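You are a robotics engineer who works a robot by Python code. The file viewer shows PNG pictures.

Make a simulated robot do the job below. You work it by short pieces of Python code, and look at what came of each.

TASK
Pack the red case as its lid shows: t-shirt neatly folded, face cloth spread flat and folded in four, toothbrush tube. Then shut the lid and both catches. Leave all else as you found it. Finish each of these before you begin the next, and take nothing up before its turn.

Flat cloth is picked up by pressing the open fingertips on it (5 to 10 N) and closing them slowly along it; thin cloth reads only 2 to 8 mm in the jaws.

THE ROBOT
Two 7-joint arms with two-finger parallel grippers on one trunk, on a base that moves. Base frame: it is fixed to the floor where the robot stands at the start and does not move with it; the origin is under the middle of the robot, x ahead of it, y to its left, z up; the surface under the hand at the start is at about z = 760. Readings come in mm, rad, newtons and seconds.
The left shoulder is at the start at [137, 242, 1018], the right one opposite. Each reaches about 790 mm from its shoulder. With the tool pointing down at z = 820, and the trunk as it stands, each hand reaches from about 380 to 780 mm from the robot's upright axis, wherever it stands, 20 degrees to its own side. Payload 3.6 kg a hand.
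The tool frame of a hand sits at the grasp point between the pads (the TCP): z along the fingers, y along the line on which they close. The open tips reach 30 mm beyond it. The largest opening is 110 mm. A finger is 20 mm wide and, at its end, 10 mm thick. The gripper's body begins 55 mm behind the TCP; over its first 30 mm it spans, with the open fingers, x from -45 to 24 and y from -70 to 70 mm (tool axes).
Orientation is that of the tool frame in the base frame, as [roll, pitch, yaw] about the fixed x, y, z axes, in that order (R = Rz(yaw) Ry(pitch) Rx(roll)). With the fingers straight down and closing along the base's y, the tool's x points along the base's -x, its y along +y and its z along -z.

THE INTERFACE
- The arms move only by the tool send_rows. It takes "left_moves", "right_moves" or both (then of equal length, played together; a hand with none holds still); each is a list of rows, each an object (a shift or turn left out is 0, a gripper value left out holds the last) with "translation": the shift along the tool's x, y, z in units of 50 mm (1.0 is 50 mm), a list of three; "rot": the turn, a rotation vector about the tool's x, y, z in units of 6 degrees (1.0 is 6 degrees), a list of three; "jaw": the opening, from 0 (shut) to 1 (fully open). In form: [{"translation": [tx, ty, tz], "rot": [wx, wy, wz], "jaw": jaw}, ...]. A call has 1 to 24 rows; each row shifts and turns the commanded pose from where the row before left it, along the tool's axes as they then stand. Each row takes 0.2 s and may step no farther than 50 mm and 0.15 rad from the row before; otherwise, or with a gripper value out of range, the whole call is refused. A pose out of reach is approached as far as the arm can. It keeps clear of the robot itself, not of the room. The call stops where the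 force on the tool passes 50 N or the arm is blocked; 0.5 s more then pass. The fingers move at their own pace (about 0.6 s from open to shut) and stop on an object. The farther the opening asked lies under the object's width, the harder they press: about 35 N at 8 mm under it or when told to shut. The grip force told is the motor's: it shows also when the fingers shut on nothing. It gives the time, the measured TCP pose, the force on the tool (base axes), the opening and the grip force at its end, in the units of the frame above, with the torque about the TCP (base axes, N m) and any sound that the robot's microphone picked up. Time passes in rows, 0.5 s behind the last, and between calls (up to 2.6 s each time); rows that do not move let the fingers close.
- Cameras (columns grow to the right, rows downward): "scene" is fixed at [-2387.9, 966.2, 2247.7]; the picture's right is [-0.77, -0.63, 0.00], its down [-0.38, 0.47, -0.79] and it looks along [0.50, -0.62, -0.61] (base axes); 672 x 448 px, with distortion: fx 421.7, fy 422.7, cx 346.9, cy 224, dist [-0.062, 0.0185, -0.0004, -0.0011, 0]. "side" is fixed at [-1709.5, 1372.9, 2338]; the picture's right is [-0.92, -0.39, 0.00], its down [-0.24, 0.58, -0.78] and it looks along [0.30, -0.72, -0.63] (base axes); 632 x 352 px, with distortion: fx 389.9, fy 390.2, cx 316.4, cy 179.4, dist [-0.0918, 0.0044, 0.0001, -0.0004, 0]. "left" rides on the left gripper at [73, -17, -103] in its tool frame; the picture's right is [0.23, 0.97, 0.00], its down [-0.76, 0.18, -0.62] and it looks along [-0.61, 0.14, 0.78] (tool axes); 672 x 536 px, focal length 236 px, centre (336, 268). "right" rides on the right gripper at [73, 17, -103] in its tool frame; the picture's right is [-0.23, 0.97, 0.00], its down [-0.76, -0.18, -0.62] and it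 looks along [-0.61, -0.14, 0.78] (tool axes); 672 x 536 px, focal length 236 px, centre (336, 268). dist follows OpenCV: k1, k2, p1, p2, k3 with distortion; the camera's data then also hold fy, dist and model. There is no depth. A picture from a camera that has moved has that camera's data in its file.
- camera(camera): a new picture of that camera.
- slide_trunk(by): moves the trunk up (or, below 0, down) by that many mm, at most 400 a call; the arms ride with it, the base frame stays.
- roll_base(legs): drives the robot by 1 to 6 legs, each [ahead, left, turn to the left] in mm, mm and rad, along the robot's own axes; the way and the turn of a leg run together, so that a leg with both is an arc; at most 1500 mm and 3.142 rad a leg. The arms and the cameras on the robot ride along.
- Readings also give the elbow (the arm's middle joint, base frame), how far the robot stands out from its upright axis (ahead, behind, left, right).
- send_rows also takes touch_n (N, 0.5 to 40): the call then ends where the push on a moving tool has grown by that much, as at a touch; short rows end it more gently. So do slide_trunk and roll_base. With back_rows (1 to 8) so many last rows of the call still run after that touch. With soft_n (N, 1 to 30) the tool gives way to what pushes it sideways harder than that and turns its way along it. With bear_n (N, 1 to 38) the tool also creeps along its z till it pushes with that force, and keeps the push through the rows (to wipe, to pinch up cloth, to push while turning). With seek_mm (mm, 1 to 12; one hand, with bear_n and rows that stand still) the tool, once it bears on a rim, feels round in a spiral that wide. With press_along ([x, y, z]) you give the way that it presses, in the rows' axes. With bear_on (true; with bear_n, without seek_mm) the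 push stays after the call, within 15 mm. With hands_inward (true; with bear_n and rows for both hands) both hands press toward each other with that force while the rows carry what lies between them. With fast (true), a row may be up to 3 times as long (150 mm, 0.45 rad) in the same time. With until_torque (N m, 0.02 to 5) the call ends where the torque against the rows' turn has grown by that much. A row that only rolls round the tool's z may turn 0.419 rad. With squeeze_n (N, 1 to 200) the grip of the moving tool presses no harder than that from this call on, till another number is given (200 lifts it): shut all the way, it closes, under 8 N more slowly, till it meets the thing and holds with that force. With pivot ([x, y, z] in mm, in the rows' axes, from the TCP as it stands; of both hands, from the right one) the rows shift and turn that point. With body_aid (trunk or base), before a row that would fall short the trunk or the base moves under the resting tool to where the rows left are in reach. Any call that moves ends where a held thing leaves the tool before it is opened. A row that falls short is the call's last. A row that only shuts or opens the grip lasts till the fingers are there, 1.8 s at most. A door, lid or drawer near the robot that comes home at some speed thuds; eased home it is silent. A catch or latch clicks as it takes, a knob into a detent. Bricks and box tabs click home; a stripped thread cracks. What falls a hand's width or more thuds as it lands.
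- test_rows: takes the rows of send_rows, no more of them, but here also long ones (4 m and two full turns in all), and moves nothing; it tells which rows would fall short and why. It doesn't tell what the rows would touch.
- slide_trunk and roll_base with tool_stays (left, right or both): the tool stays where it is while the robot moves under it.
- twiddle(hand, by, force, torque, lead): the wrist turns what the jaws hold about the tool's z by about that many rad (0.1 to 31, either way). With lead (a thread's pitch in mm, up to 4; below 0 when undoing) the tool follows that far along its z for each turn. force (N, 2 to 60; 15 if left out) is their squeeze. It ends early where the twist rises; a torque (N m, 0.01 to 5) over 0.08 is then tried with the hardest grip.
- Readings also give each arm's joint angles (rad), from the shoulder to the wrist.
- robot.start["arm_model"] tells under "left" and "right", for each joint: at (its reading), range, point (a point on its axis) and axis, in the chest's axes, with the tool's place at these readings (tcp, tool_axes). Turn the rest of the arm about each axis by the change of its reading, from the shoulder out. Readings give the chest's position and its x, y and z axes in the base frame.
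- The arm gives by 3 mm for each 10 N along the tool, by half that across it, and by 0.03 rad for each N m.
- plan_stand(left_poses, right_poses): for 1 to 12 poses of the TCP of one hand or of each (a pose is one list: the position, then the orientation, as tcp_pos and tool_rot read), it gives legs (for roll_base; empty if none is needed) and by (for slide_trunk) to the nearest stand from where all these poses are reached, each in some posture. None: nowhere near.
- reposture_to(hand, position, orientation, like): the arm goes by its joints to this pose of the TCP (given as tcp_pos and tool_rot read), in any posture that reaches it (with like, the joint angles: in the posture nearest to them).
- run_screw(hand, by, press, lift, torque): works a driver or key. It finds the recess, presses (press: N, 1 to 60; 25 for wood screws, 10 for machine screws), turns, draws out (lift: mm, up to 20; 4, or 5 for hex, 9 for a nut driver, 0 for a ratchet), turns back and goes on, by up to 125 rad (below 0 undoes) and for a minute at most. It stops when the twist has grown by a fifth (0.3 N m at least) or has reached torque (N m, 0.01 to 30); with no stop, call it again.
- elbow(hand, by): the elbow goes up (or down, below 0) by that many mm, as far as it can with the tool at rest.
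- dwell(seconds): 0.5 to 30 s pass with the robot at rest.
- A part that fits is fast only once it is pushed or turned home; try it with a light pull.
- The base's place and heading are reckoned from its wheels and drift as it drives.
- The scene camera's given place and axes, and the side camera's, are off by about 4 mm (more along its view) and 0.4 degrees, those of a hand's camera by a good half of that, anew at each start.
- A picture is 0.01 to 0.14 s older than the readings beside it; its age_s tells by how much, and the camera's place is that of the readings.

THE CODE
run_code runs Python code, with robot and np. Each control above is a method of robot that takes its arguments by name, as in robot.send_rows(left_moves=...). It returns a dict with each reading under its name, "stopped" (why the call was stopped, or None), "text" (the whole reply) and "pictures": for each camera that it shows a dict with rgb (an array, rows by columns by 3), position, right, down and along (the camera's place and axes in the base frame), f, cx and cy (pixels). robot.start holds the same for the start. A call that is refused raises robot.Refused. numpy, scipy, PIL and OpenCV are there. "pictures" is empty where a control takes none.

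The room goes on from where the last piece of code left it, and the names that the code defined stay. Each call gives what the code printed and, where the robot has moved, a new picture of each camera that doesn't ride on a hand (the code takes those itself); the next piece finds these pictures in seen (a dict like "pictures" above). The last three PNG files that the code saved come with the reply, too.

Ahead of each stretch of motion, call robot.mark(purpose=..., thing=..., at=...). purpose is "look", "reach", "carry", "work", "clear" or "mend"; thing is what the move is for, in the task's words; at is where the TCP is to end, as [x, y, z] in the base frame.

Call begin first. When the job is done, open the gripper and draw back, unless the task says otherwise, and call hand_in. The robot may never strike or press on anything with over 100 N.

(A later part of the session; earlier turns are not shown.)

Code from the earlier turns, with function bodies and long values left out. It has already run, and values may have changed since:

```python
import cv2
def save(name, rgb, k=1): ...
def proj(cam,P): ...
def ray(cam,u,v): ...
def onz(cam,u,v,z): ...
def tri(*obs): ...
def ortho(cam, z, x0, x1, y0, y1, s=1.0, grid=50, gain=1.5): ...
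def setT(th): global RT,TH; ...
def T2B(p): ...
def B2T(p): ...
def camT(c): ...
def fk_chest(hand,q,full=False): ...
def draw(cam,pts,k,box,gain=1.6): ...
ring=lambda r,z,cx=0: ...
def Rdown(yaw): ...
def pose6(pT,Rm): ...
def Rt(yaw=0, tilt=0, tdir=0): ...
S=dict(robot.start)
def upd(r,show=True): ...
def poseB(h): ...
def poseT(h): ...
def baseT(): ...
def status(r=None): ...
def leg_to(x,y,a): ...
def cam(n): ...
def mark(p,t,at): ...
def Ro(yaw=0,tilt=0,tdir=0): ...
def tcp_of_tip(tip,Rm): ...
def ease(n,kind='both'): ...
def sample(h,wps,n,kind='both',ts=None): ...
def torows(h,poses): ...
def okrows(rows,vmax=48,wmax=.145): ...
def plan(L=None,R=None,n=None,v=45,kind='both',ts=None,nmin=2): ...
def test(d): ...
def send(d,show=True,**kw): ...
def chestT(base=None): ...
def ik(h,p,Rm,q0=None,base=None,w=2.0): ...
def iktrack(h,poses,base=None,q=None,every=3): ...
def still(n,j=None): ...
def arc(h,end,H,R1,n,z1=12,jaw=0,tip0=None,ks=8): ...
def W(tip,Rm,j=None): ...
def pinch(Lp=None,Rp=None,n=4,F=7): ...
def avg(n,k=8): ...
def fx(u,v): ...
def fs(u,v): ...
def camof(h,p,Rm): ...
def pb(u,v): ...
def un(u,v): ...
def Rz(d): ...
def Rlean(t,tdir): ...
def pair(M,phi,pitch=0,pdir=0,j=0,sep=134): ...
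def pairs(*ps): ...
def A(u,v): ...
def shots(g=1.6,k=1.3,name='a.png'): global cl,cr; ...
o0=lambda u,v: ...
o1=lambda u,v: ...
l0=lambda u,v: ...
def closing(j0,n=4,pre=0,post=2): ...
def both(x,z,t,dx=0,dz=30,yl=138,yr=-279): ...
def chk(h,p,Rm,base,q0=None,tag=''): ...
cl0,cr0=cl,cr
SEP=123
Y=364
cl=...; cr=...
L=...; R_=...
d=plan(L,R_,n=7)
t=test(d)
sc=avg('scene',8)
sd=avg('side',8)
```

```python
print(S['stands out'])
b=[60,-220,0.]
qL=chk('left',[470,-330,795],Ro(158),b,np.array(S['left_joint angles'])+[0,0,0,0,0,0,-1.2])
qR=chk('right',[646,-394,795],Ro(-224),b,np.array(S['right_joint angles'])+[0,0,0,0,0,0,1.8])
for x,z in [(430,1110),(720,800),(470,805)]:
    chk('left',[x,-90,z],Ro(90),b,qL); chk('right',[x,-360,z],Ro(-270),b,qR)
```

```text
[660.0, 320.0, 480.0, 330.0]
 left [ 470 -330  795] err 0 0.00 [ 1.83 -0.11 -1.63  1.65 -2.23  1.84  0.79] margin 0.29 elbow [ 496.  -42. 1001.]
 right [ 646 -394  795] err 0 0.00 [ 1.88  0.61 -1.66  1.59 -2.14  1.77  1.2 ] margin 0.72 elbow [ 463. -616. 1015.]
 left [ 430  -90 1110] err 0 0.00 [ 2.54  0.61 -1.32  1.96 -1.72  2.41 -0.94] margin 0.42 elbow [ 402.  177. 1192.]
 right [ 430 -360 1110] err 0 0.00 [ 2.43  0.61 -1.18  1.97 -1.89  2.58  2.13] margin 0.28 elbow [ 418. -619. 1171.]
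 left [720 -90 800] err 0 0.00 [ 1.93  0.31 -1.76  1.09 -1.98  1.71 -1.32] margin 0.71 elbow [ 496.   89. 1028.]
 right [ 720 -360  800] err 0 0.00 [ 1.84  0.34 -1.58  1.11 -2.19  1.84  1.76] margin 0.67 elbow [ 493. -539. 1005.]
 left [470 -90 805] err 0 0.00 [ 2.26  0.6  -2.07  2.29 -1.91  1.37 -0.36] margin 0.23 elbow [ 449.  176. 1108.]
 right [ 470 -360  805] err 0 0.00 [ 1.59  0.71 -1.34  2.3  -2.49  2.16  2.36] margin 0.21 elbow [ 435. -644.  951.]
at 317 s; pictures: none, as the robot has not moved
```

```python
mark('reach','face cloth',[470,-328,840])
upd(robot.roll_base(legs=[leg_to(60,-220,0.)]),False); status()
shots(1.5,1.3,'b.png'); cl0,cr0=cl,cr
d=plan([([540,-190,915],Ro(205),.33),([470,-326,848],Ro(158),.33)],[([640,-345,915],Ro(-170),.33),([646,-394,848],Ro(-224),.33)],v=48)
t=test(d)
if 'every row' in t['text']:
    send(d); shots(1.5,1.3,'a.png')
    save('c.png',np.hstack([ortho(cl,767,350,750,-560,-220,2,gain=1.5),ortho(cr,767,350,750,-560,-220,2,gain=1.5)]),1)
```

```text
left T [655.  -54.5 934.1] z [ 0.1  -0.15 -0.98] y [ 0.96 -0.25  0.14] F [ 0.1  0.7 -0.3] w 33.0 g 0.0 q [ 2.03  0.64 -1.44  1.6  -2.08  1.93  1.66]
right T [ 612.8 -199.   934.9] z [ 0.16  0.09 -0.98] y [ 0.96 -0.25  0.14] F [-0.1  0.2  0.1] w 32.8 g 0.0 q [ 2.16  0.21 -1.58  1.57 -2.03  1.8  -0.52]
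base [ 5.53050e+01 -2.16906e+02  4.00000e-03] chest [ 172.9 -215.1 1029.4] t 319.8
20 rows: every row is in reach
left joints allow a turn about the tool's z of: [3.84, -2.618]|right joints allow a turn about the tool's z of: [2.269, -4.189]
left T [ 470.3 -325.5  847.8] z [-0.  0. -1.] y [-0.37 -0.93 -0.  ] F [0.4 0.7 0. ] w 36.0 g 0.1 q [ 2.02 -0.13 -1.63  1.65 -2.01  1.79  0.81]
right T [ 646.4 -393.7  847.3] z [-0.  0. -1.] y [-0.7  -0.72  0.  ] F [0.1 0.3 0.4] w 35.8 g 0.1 q [ 1.9   0.64 -1.53  1.61 -2.21  1.97  1.11]
base [ 5.53050e+01 -2.16906e+02  5.00000e-03] chest [ 173.  -215.2 1029.3] t 324.2
at 324 s; pictures: scene, side, b.png, a.png, c.png
```

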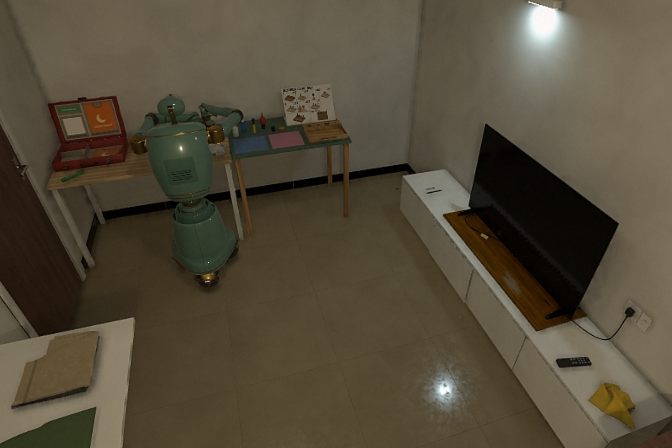

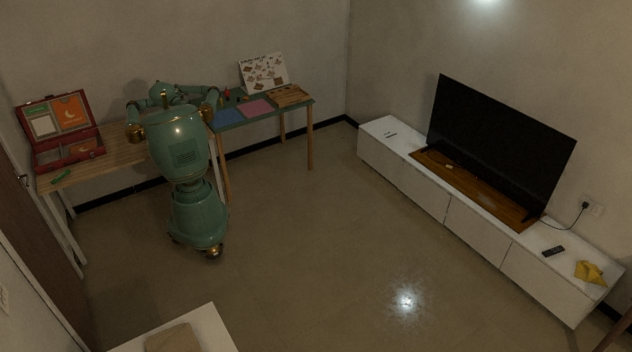

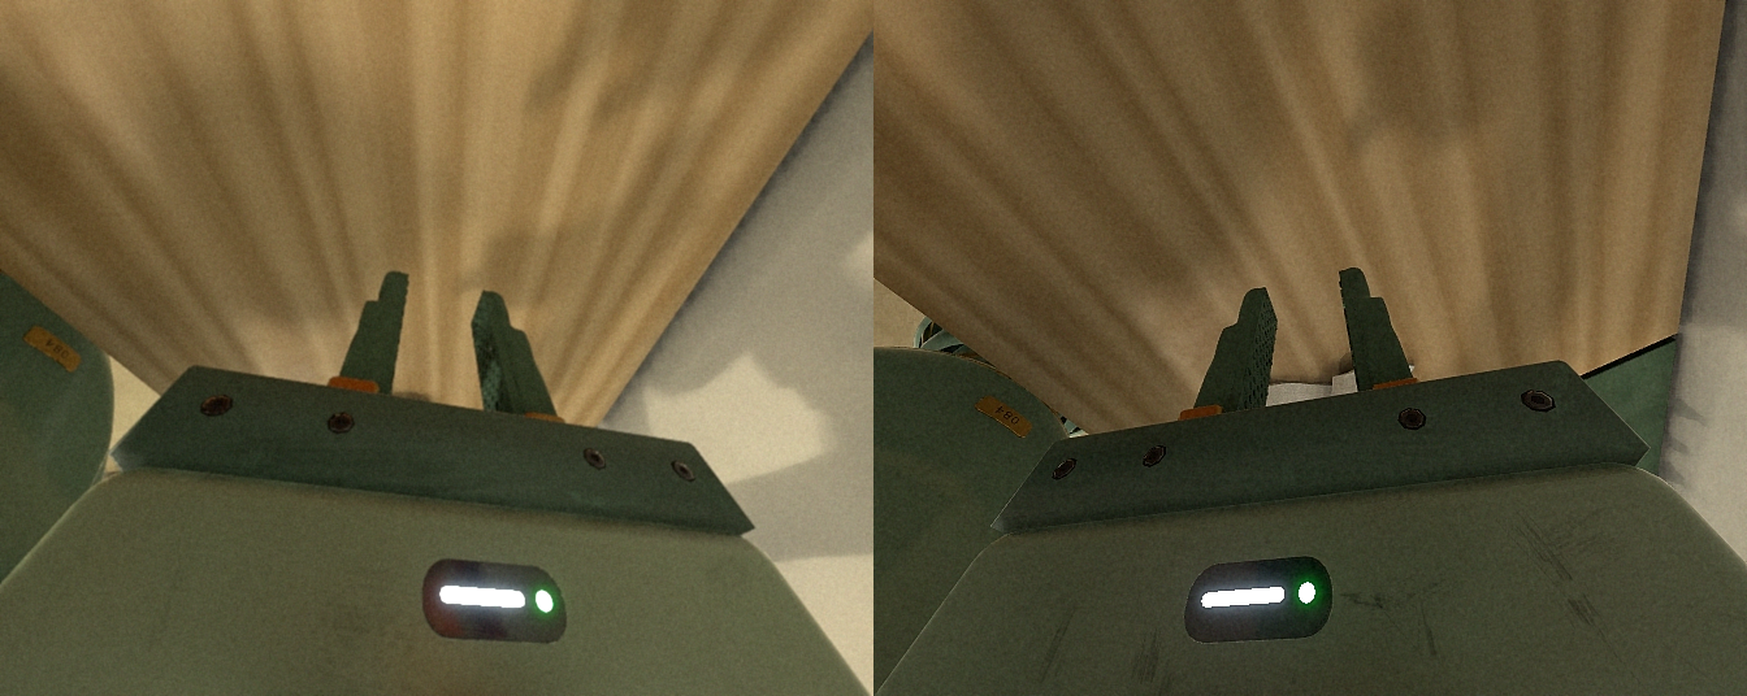

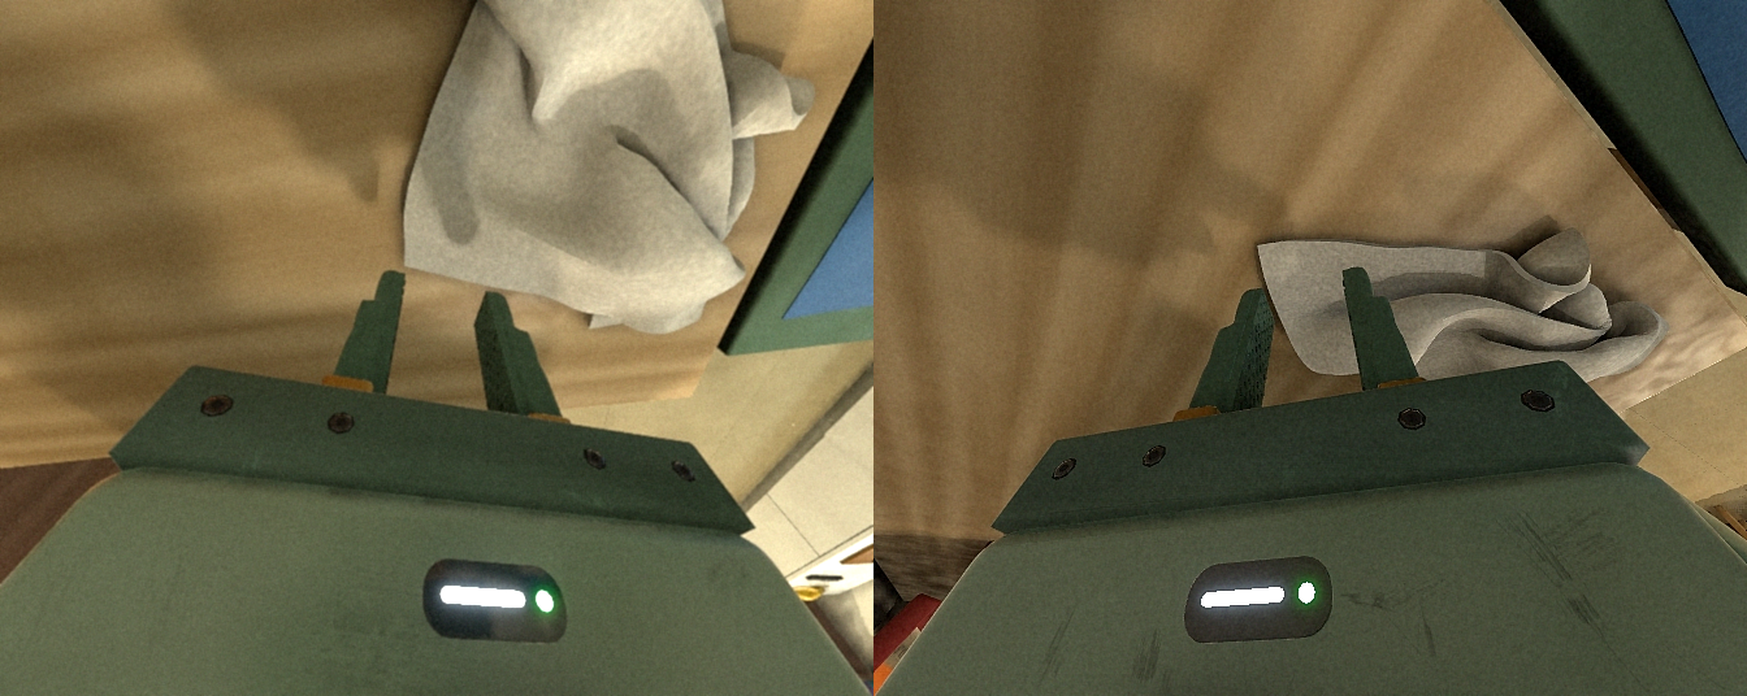

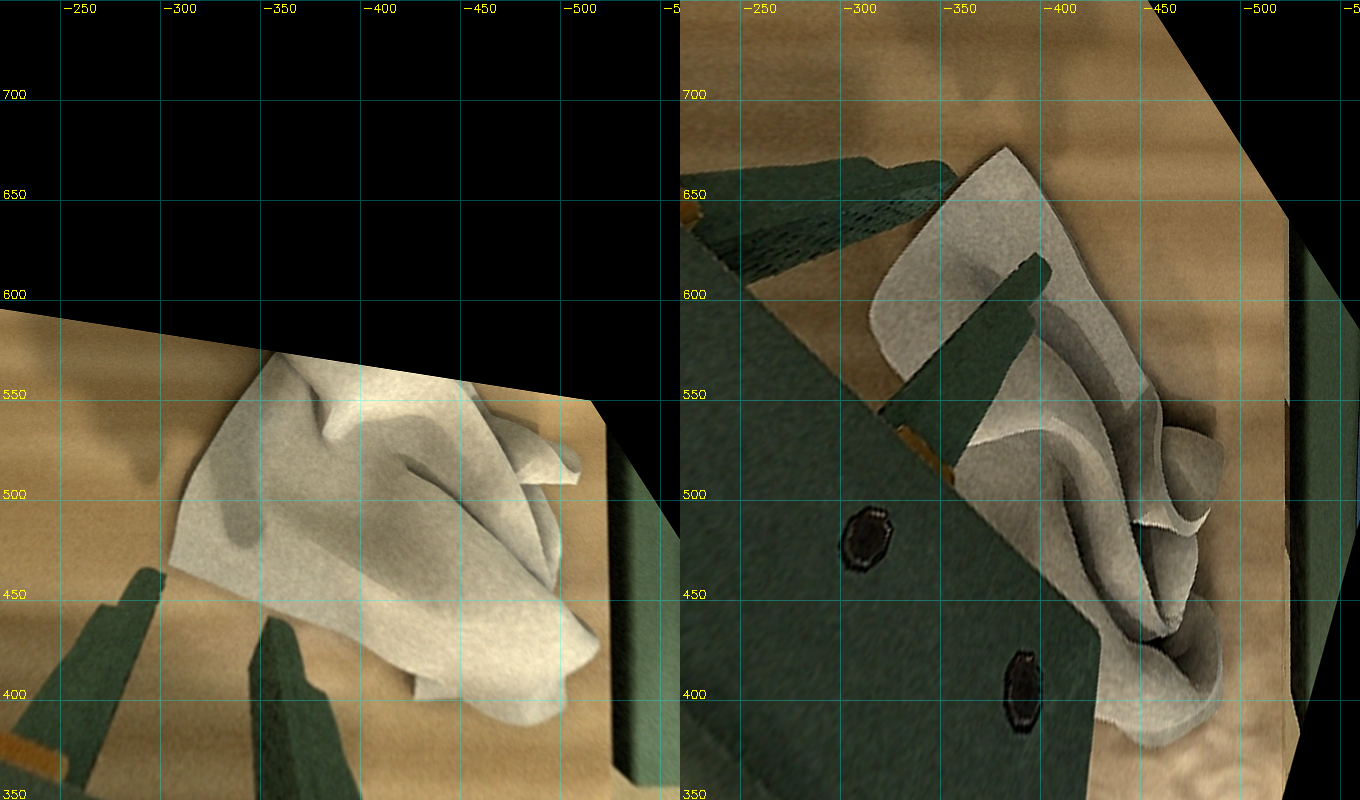

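```python
mark('reach','face cloth (two corners)',[471,-333,794])
r=pinch(([471,-333,799],),([645.5,-387,799],),n=4,F=7)
shots(1.5,1.3,'a.png')
```

```text
touch [('left', array([ 470.6, -333. ,  793.9]), [0.3, 2.2, 8.6]), ('right', array([ 645.6, -387.1,  795.7]), [-0.8, -2.1, 8.3])]
left joints allow a turn about the tool's z of: [3.84, -2.618]|right joints allow a turn about the tool's z of: [2.094, -4.189]
left T [ 470.3 -333.3  794.4] z [ 0. -0. -1.] y [-0.37 -0.93  0.  ] F [-0.4  1.   7.1] w 3.0 g 33.2 q [ 1.92 -0.16 -1.71  1.61 -2.08  1.7   0.85]
right T [ 645.3 -387.   796.1] z [ 0.  0. -1.] y [-0.7  -0.72 -0.  ] F [-0.6  1.1  7.9] w 6.0 g 6.7 q [ 1.79  0.62 -1.54  1.61 -2.25  1.87  1.17]
base [ 5.53050e+01 -2.16906e+02  5.00000e-03] chest [ 171.9 -215.1 1029.5] t 332.2
at 332 s; pictures: scene, side, a.png
```

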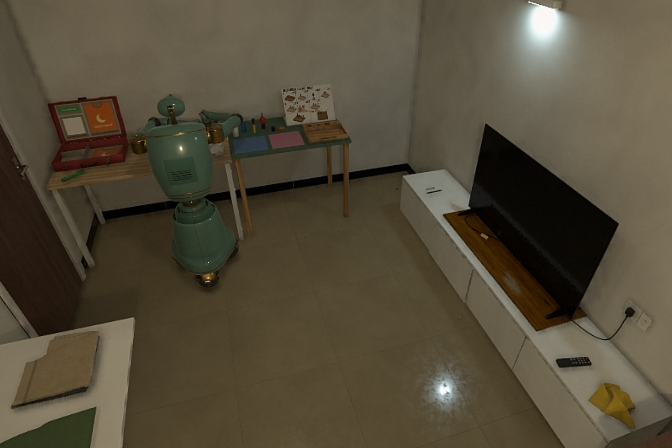

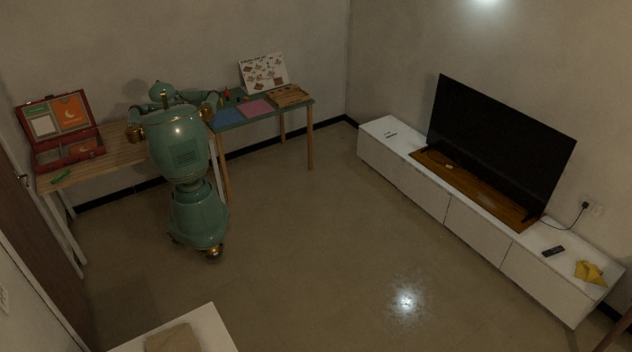

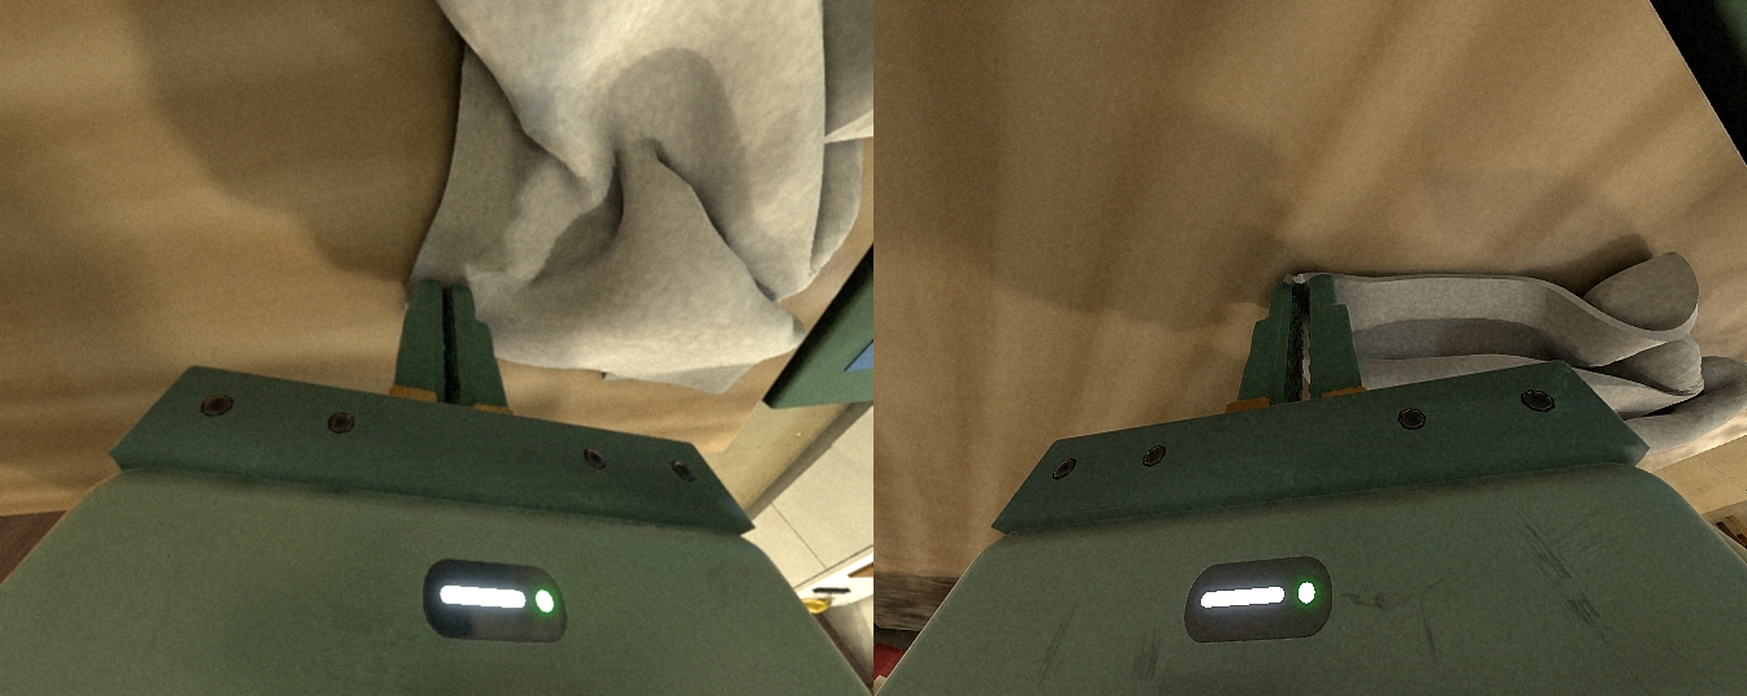

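```python
mark('work','face cloth (lift by two corners)',[450,-115,1110])
def two(M,ang,sep,yl,yr,z=None,p=0,j=0):
    v=Rz(ang)@np.array([sep/2,0,0]); M=np.array(M,float)
    return W(M+v,Rlean(p,0)@Ro(yl),j),W(M-v,Rlean(p,0)@Ro(yr),j)
L,R_=pairs(two([557,-355,830],160,190,156,-222),two([530,-305,930],140,205,138,-228),two([485,-250,1030],110,218,110,-252),two([455,-225,1080],90,222,90,-270))
d=plan(L,R_,v=45)
t=test(d)
if 'every row' in t['text']:
    send(d); shots(1.5,1.3,'a.png')
```

```text
15 rows: every row is in reach
left joints allow a turn about the tool's z of: [1.92, -4.189]|right joints allow a turn about the tool's z of: [1.047, -5.061]
left T [ 456.2 -115.  1108.7] z [-0.    0.01 -1.  ] y [-1. -0.  0.] F [-0.4  0.4 -0.3] w 3.0 g 31.9 q [ 2.63  0.51 -1.48  1.84 -1.63  2.26 -0.94]
right T [ 454.8 -335.6 1107.6] z [-0.   -0.01 -1.  ] y [-1. -0.  0.] F [-0.   0.2  0.4] w 5.5 g 4.6 q [ 2.45  0.56 -1.25  1.9  -1.9   2.53  2.12]
base [ 5.53050e+01 -2.16906e+02  5.00000e-03] chest [ 172.3 -214.9 1029.6] t 335.6
at 336 s; pictures: scene, side, a.png
```

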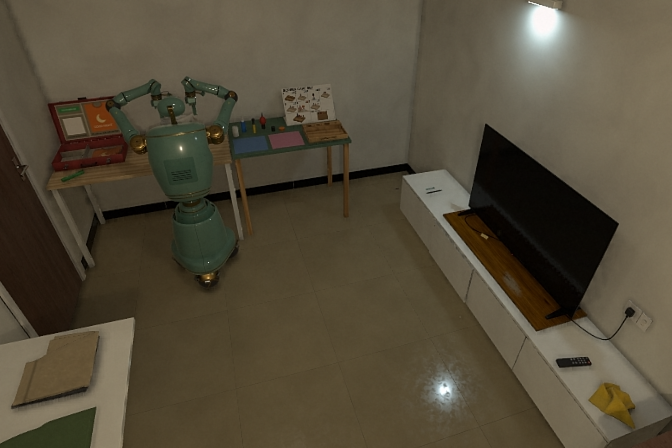

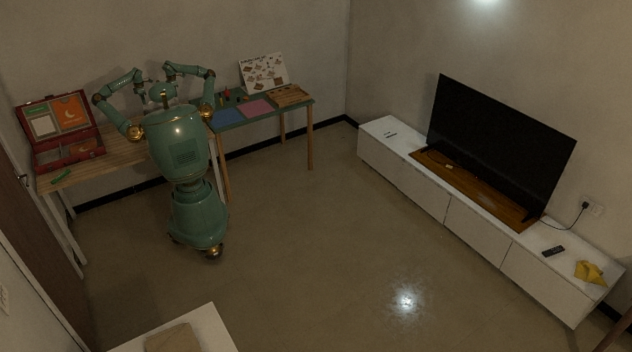

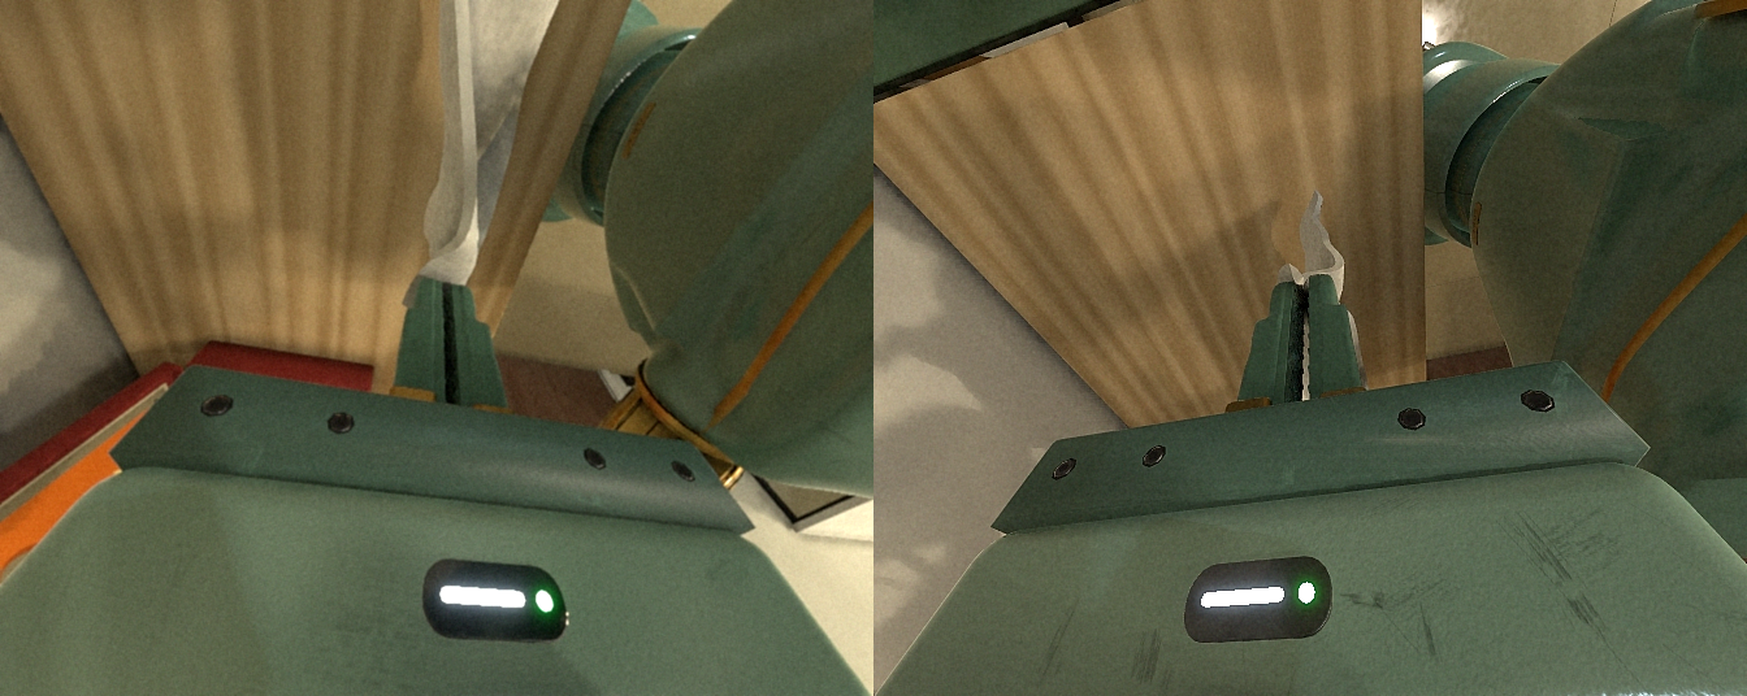

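```python
sc=avg('scene',8); sd=avg('side',8)
pts=[poseT(h)[0]-[0,0,30] for h in('left','right')]
save('b.png',np.hstack([draw(sc,pts,7,(125,65,235,175),2.0),draw(sd,pts,7,(105,50,215,160),2.0)]),1)
cl=avg('left',5); cr=avg('right',5)
save('a.png',np.hstack([draw(cl,[],3.5,(270,0,470,260),1.6),draw(cr,[],7,(280,120,400,250),1.8)]),1)
for z in (765,790,820,850,880): print(z,np.round(onz(*A(1318,190),z)))
```

```text
765 [ 448. -321.  765.]
790 [ 447. -326.  790.]
820 [ 447. -332.  820.]
850 [ 446. -338.  850.]
880 [ 445. -344.  880.]
at 338 s; pictures: b.png, a.png
```

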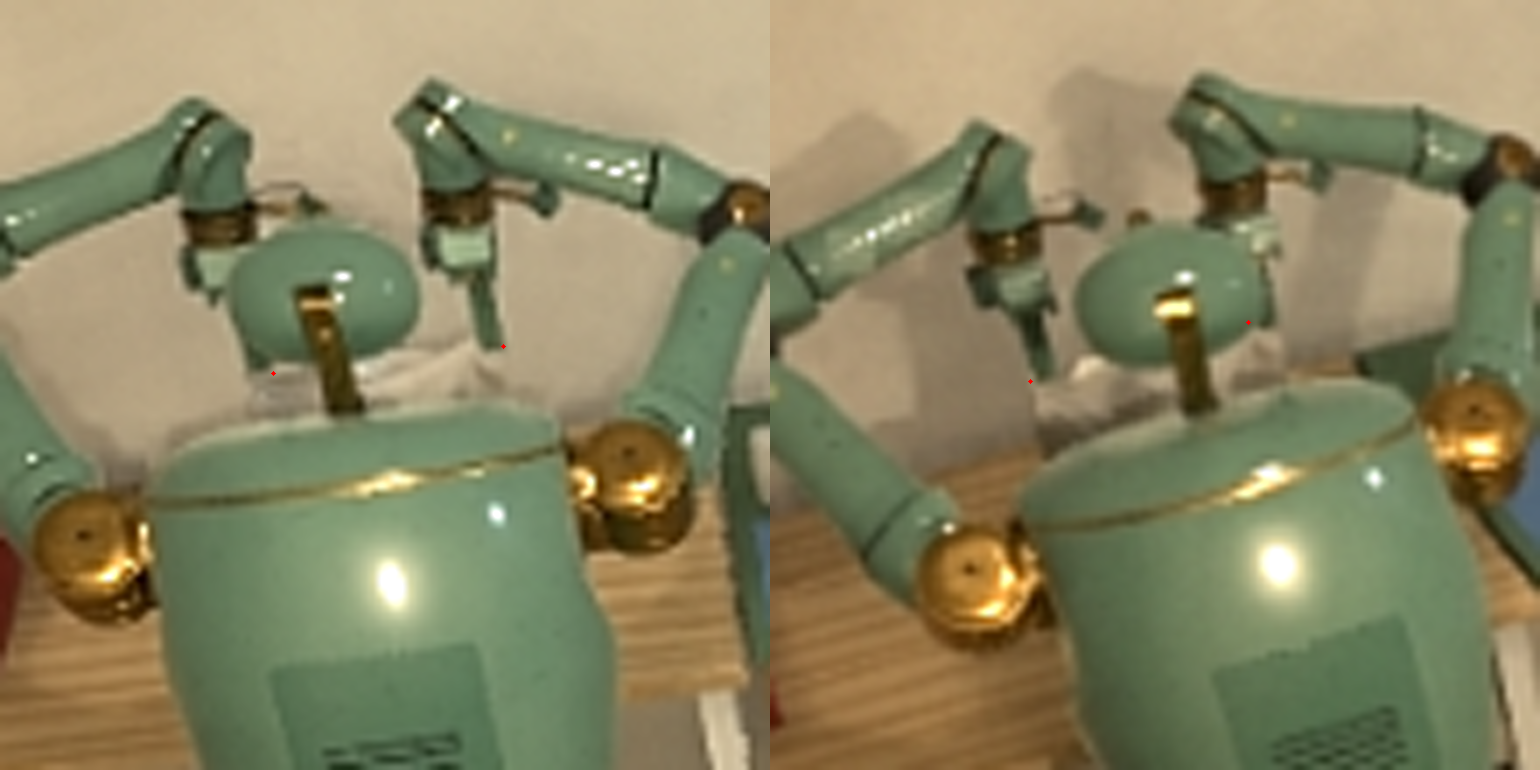

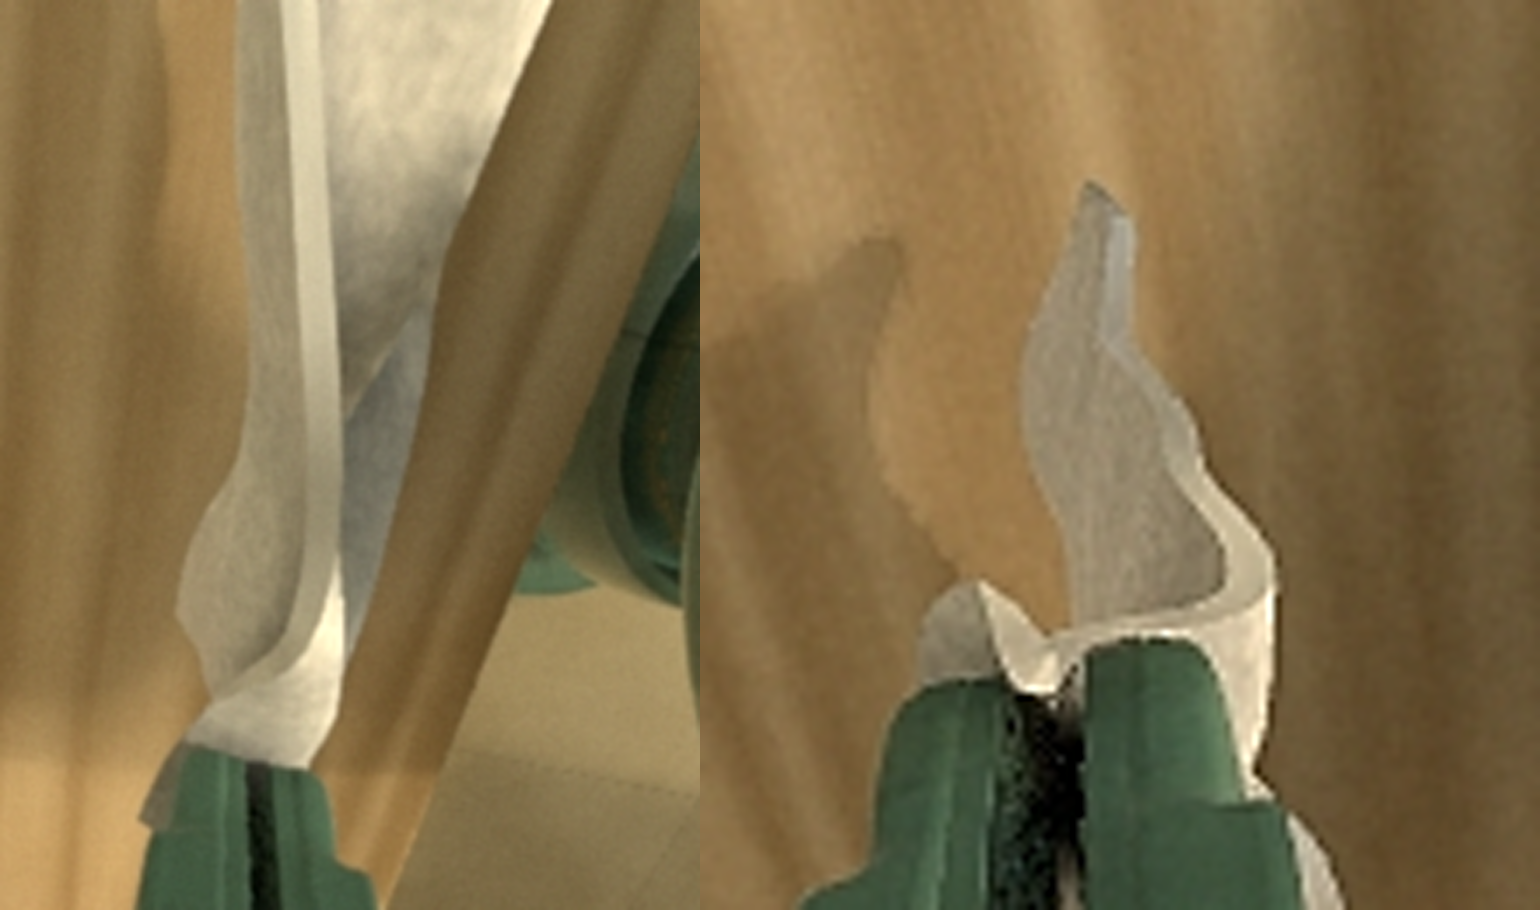

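```python
print(np.round(onz(*A(1281,200),763)))
sh=onz(*A(1281,200),763)
for z in (800,820,840,860,880,900):
    P=onz(*A(1318,190),z); print(z,np.round(P),np.round((sh-P)[:2]/(z-763),2))
for uv in [(425,228),(438,180),(558,0),(520,95),(480,250)]:
    print(uv,[np.round(onz(*A(*uv),z)) for z in (820,860,1000,1060)])
```

```text
[ 499. -320.  763.]
800 [ 447. -328.  800.] [1.4  0.21]
820 [ 447. -332.  820.] [0.92 0.21]
840 [ 446. -336.  840.] [0.68 0.2 ]
860 [ 446. -340.  860.] [0.55 0.2 ]
880 [ 445. -344.  880.] [0.46 0.2 ]
900 [ 445. -348.  900.] [0.39 0.2 ]
(425, 228) [array([460., -65., 820.]), array([461., -78., 860.]), array([ 466., -122., 1000.]), array([ 468., -141., 1060.])]
(438, 180) [array([ 456., -120.,  820.]), array([ 458., -127.,  860.]), array([ 464., -152., 1000.]), array([ 467., -162., 1060.])]
(558, 0) [array([ 387., -277.,  820.]), array([ 396., -268.,  860.]), array([ 426., -237., 1000.]), array([ 440., -223., 1060.])]
(520, 95) [array([ 394., -211.,  820.]), array([ 402., -209.,  860.]), array([ 430., -201., 1000.]), array([ 443., -198., 1060.])]
(480, 250) [array([384., -53., 820.]), array([393., -67., 860.]), array([ 425., -116., 1000.]), array([ 439., -136., 1060.])]
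at 338 s; pictures: none, as the robot has not moved
```

```python
mark('work','face cloth (spread flat)',[692,-110,803])
YC=-222
ps=[two([435,YC,1020],90,228,90,-270),two([442,YC,984],90,230,90,-270),two([495,YC,962],90,230,90,-270),two([565,YC,912],90,230,90,-270),two([630,YC,840],90,230,90,-270),two([668,YC,788],90,230,90,-270),two([694,YC,773],90,230,90,-270)]
L,R_=pairs(*ps)
d=plan(L,R_,n=17)
t=test(d)
if 'every row' in t['text']:
    send(d); shots(1.5,1.3,'a.png')
    save('c.png',np.hstack([ortho(cl,767,400,780,-400,-50,2,gain=1.5),ortho(cr,767,400,780,-400,-50,2,gain=1.5)]),1)
```

```text
17 rows: every row is in reach
left joints allow a turn about the tool's z of: [1.745, -4.538]|right joints allow a turn about the tool's z of: [1.396, -4.887]
left T [ 694.1 -108.8  802.1] z [-0.   -0.01 -1.  ] y [-1.  0.  0.] F [-0.2  0.2  0.1] w 3.0 g 31.7 q [ 1.97  0.3  -1.8   1.23 -1.93  1.67 -1.18]
right T [ 694.5 -336.6  802. ] z [-0.01 -0.   -1.  ] y [-1.   -0.    0.01] F [-0.4  0.2  0.3] w 5.5 g 5.3 q [ 1.83  0.39 -1.55  1.28 -2.23  1.88  1.87]
base [ 5.52220e+01 -2.16961e+02  5.00000e-03] chest [ 172.7 -215.1 1029.6] t 341.8
at 342 s; pictures: scene, side, a.png, c.png
```

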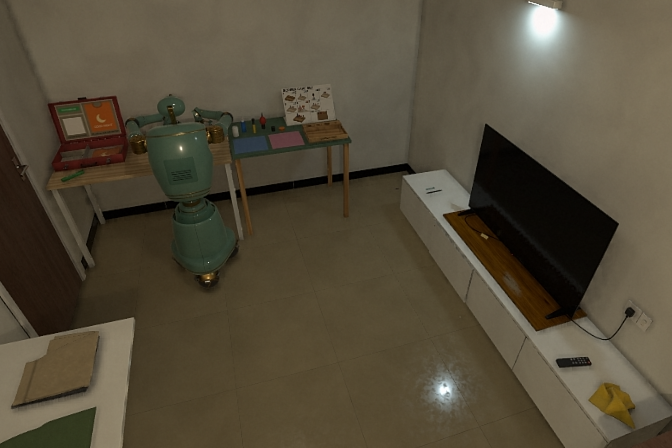

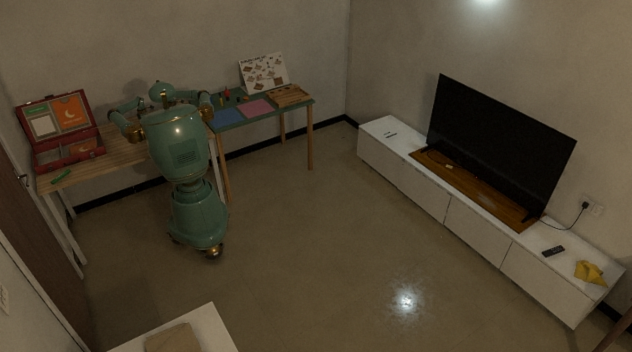

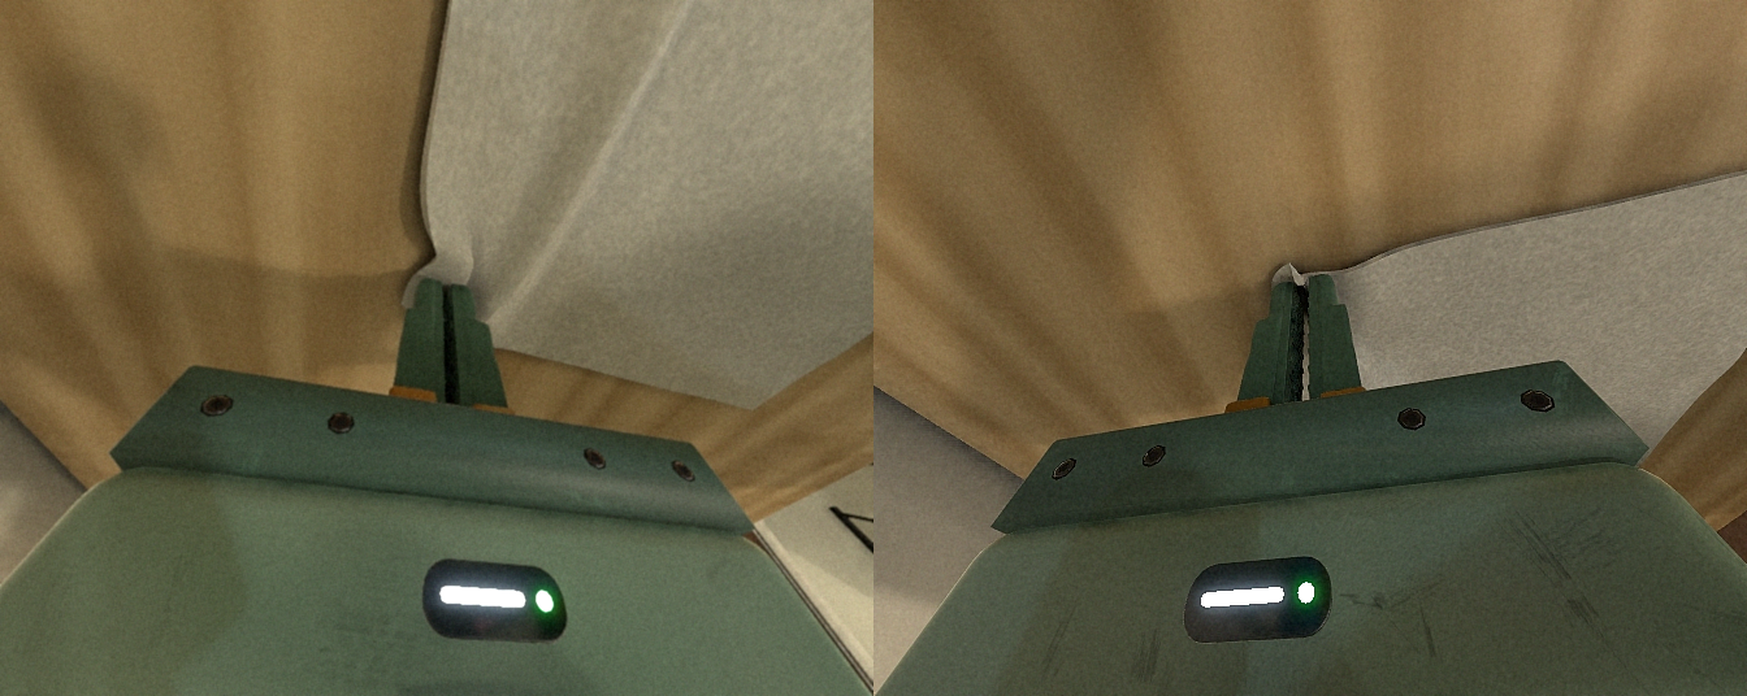

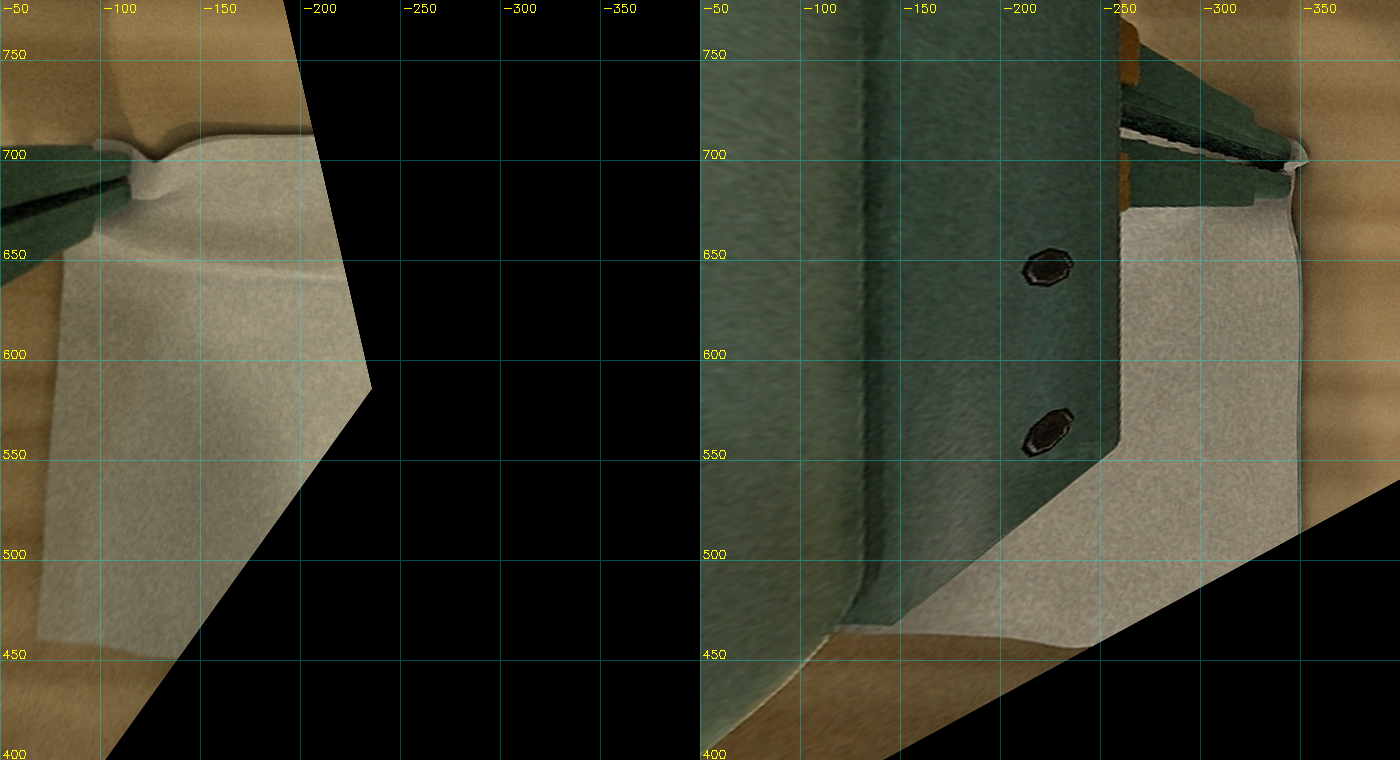

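```python
mark('work','face cloth (draw the far edge taut)',[702,-96,801])
d=plan([W([702,-96,771],Ro(90),0)],[W([702,-341,771],Ro(-270),0)],n=3)
send(d)
mark('clear','face cloth',[712,-96,870])
d={k:still(2,.33) for k in ('left_moves','right_moves')}
d2=plan([W([709,-95,773],Ro(90),.33),W([712,-95,800],Ro(90),.33),W([712,-95,845],Ro(90),.33)],[W([709,-341,773],Ro(-270),.33),W([712,-341,800],Ro(-270),.33),W([712,-341,845],Ro(-270),.33)],n=5)
for k in d2:
    for r_ in d2[k]: r_['jaw']=.33
send({k:d[k]+d2[k] for k in d})
shots(1.5,1.3,'a.png')
save('c.png',np.hstack([ortho(cl,767,400,780,-400,-50,2,gain=1.5),ortho(cr,767,400,780,-400,-50,2,gain=1.5)]),1)
```

```text
left joints allow a turn about the tool's z of: [1.745, -4.538]|right joints allow a turn about the tool's z of: [1.396, -4.887]
left T [701.7 -97.4 801.4] z [ 0. -0. -1.] y [-1.  0. -0.] F [-0.5 -4.7  0.3] w 3.0 g 31.5 q [ 1.97  0.31 -1.81  1.2  -1.93  1.67 -1.22]
right T [ 701.6 -338.7  801.5] z [ 0.01  0.01 -1.  ] y [-1.    0.01 -0.01] F [-0.5  4.5  0.2] w 5.5 g 5.2 q [ 1.82  0.38 -1.54  1.25 -2.23  1.86  1.86]
base [ 5.53610e+01 -2.16989e+02  5.00000e-03] chest [ 172.7 -215.  1029.6] t 342.9
left joints allow a turn about the tool's z of: [1.571, -4.712]|right joints allow a turn about the tool's z of: [1.571, -4.712]
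left T [712.6 -94.6 875.5] z [-0.    0.01 -1.  ] y [-1.   -0.01  0.  ] F [ 0.3  0.5 -0.1] w 36.0 g 0.0 q [ 2.11  0.28 -1.82  1.12 -1.88  1.81 -1.34]
right T [ 712.4 -342.7  874.5] z [-0. -0. -1.] y [-1. -0.  0.] F [-0.5  0.3  0.4] w 36.5 g 0.0 q [ 1.98  0.35 -1.57  1.17 -2.18  2.    1.73]
base [ 5.53050e+01 -2.16906e+02  5.00000e-03] chest [ 172.7 -215.  1029.5] t 345.8
at 346 s; pictures: scene, side, a.png, c.png
```

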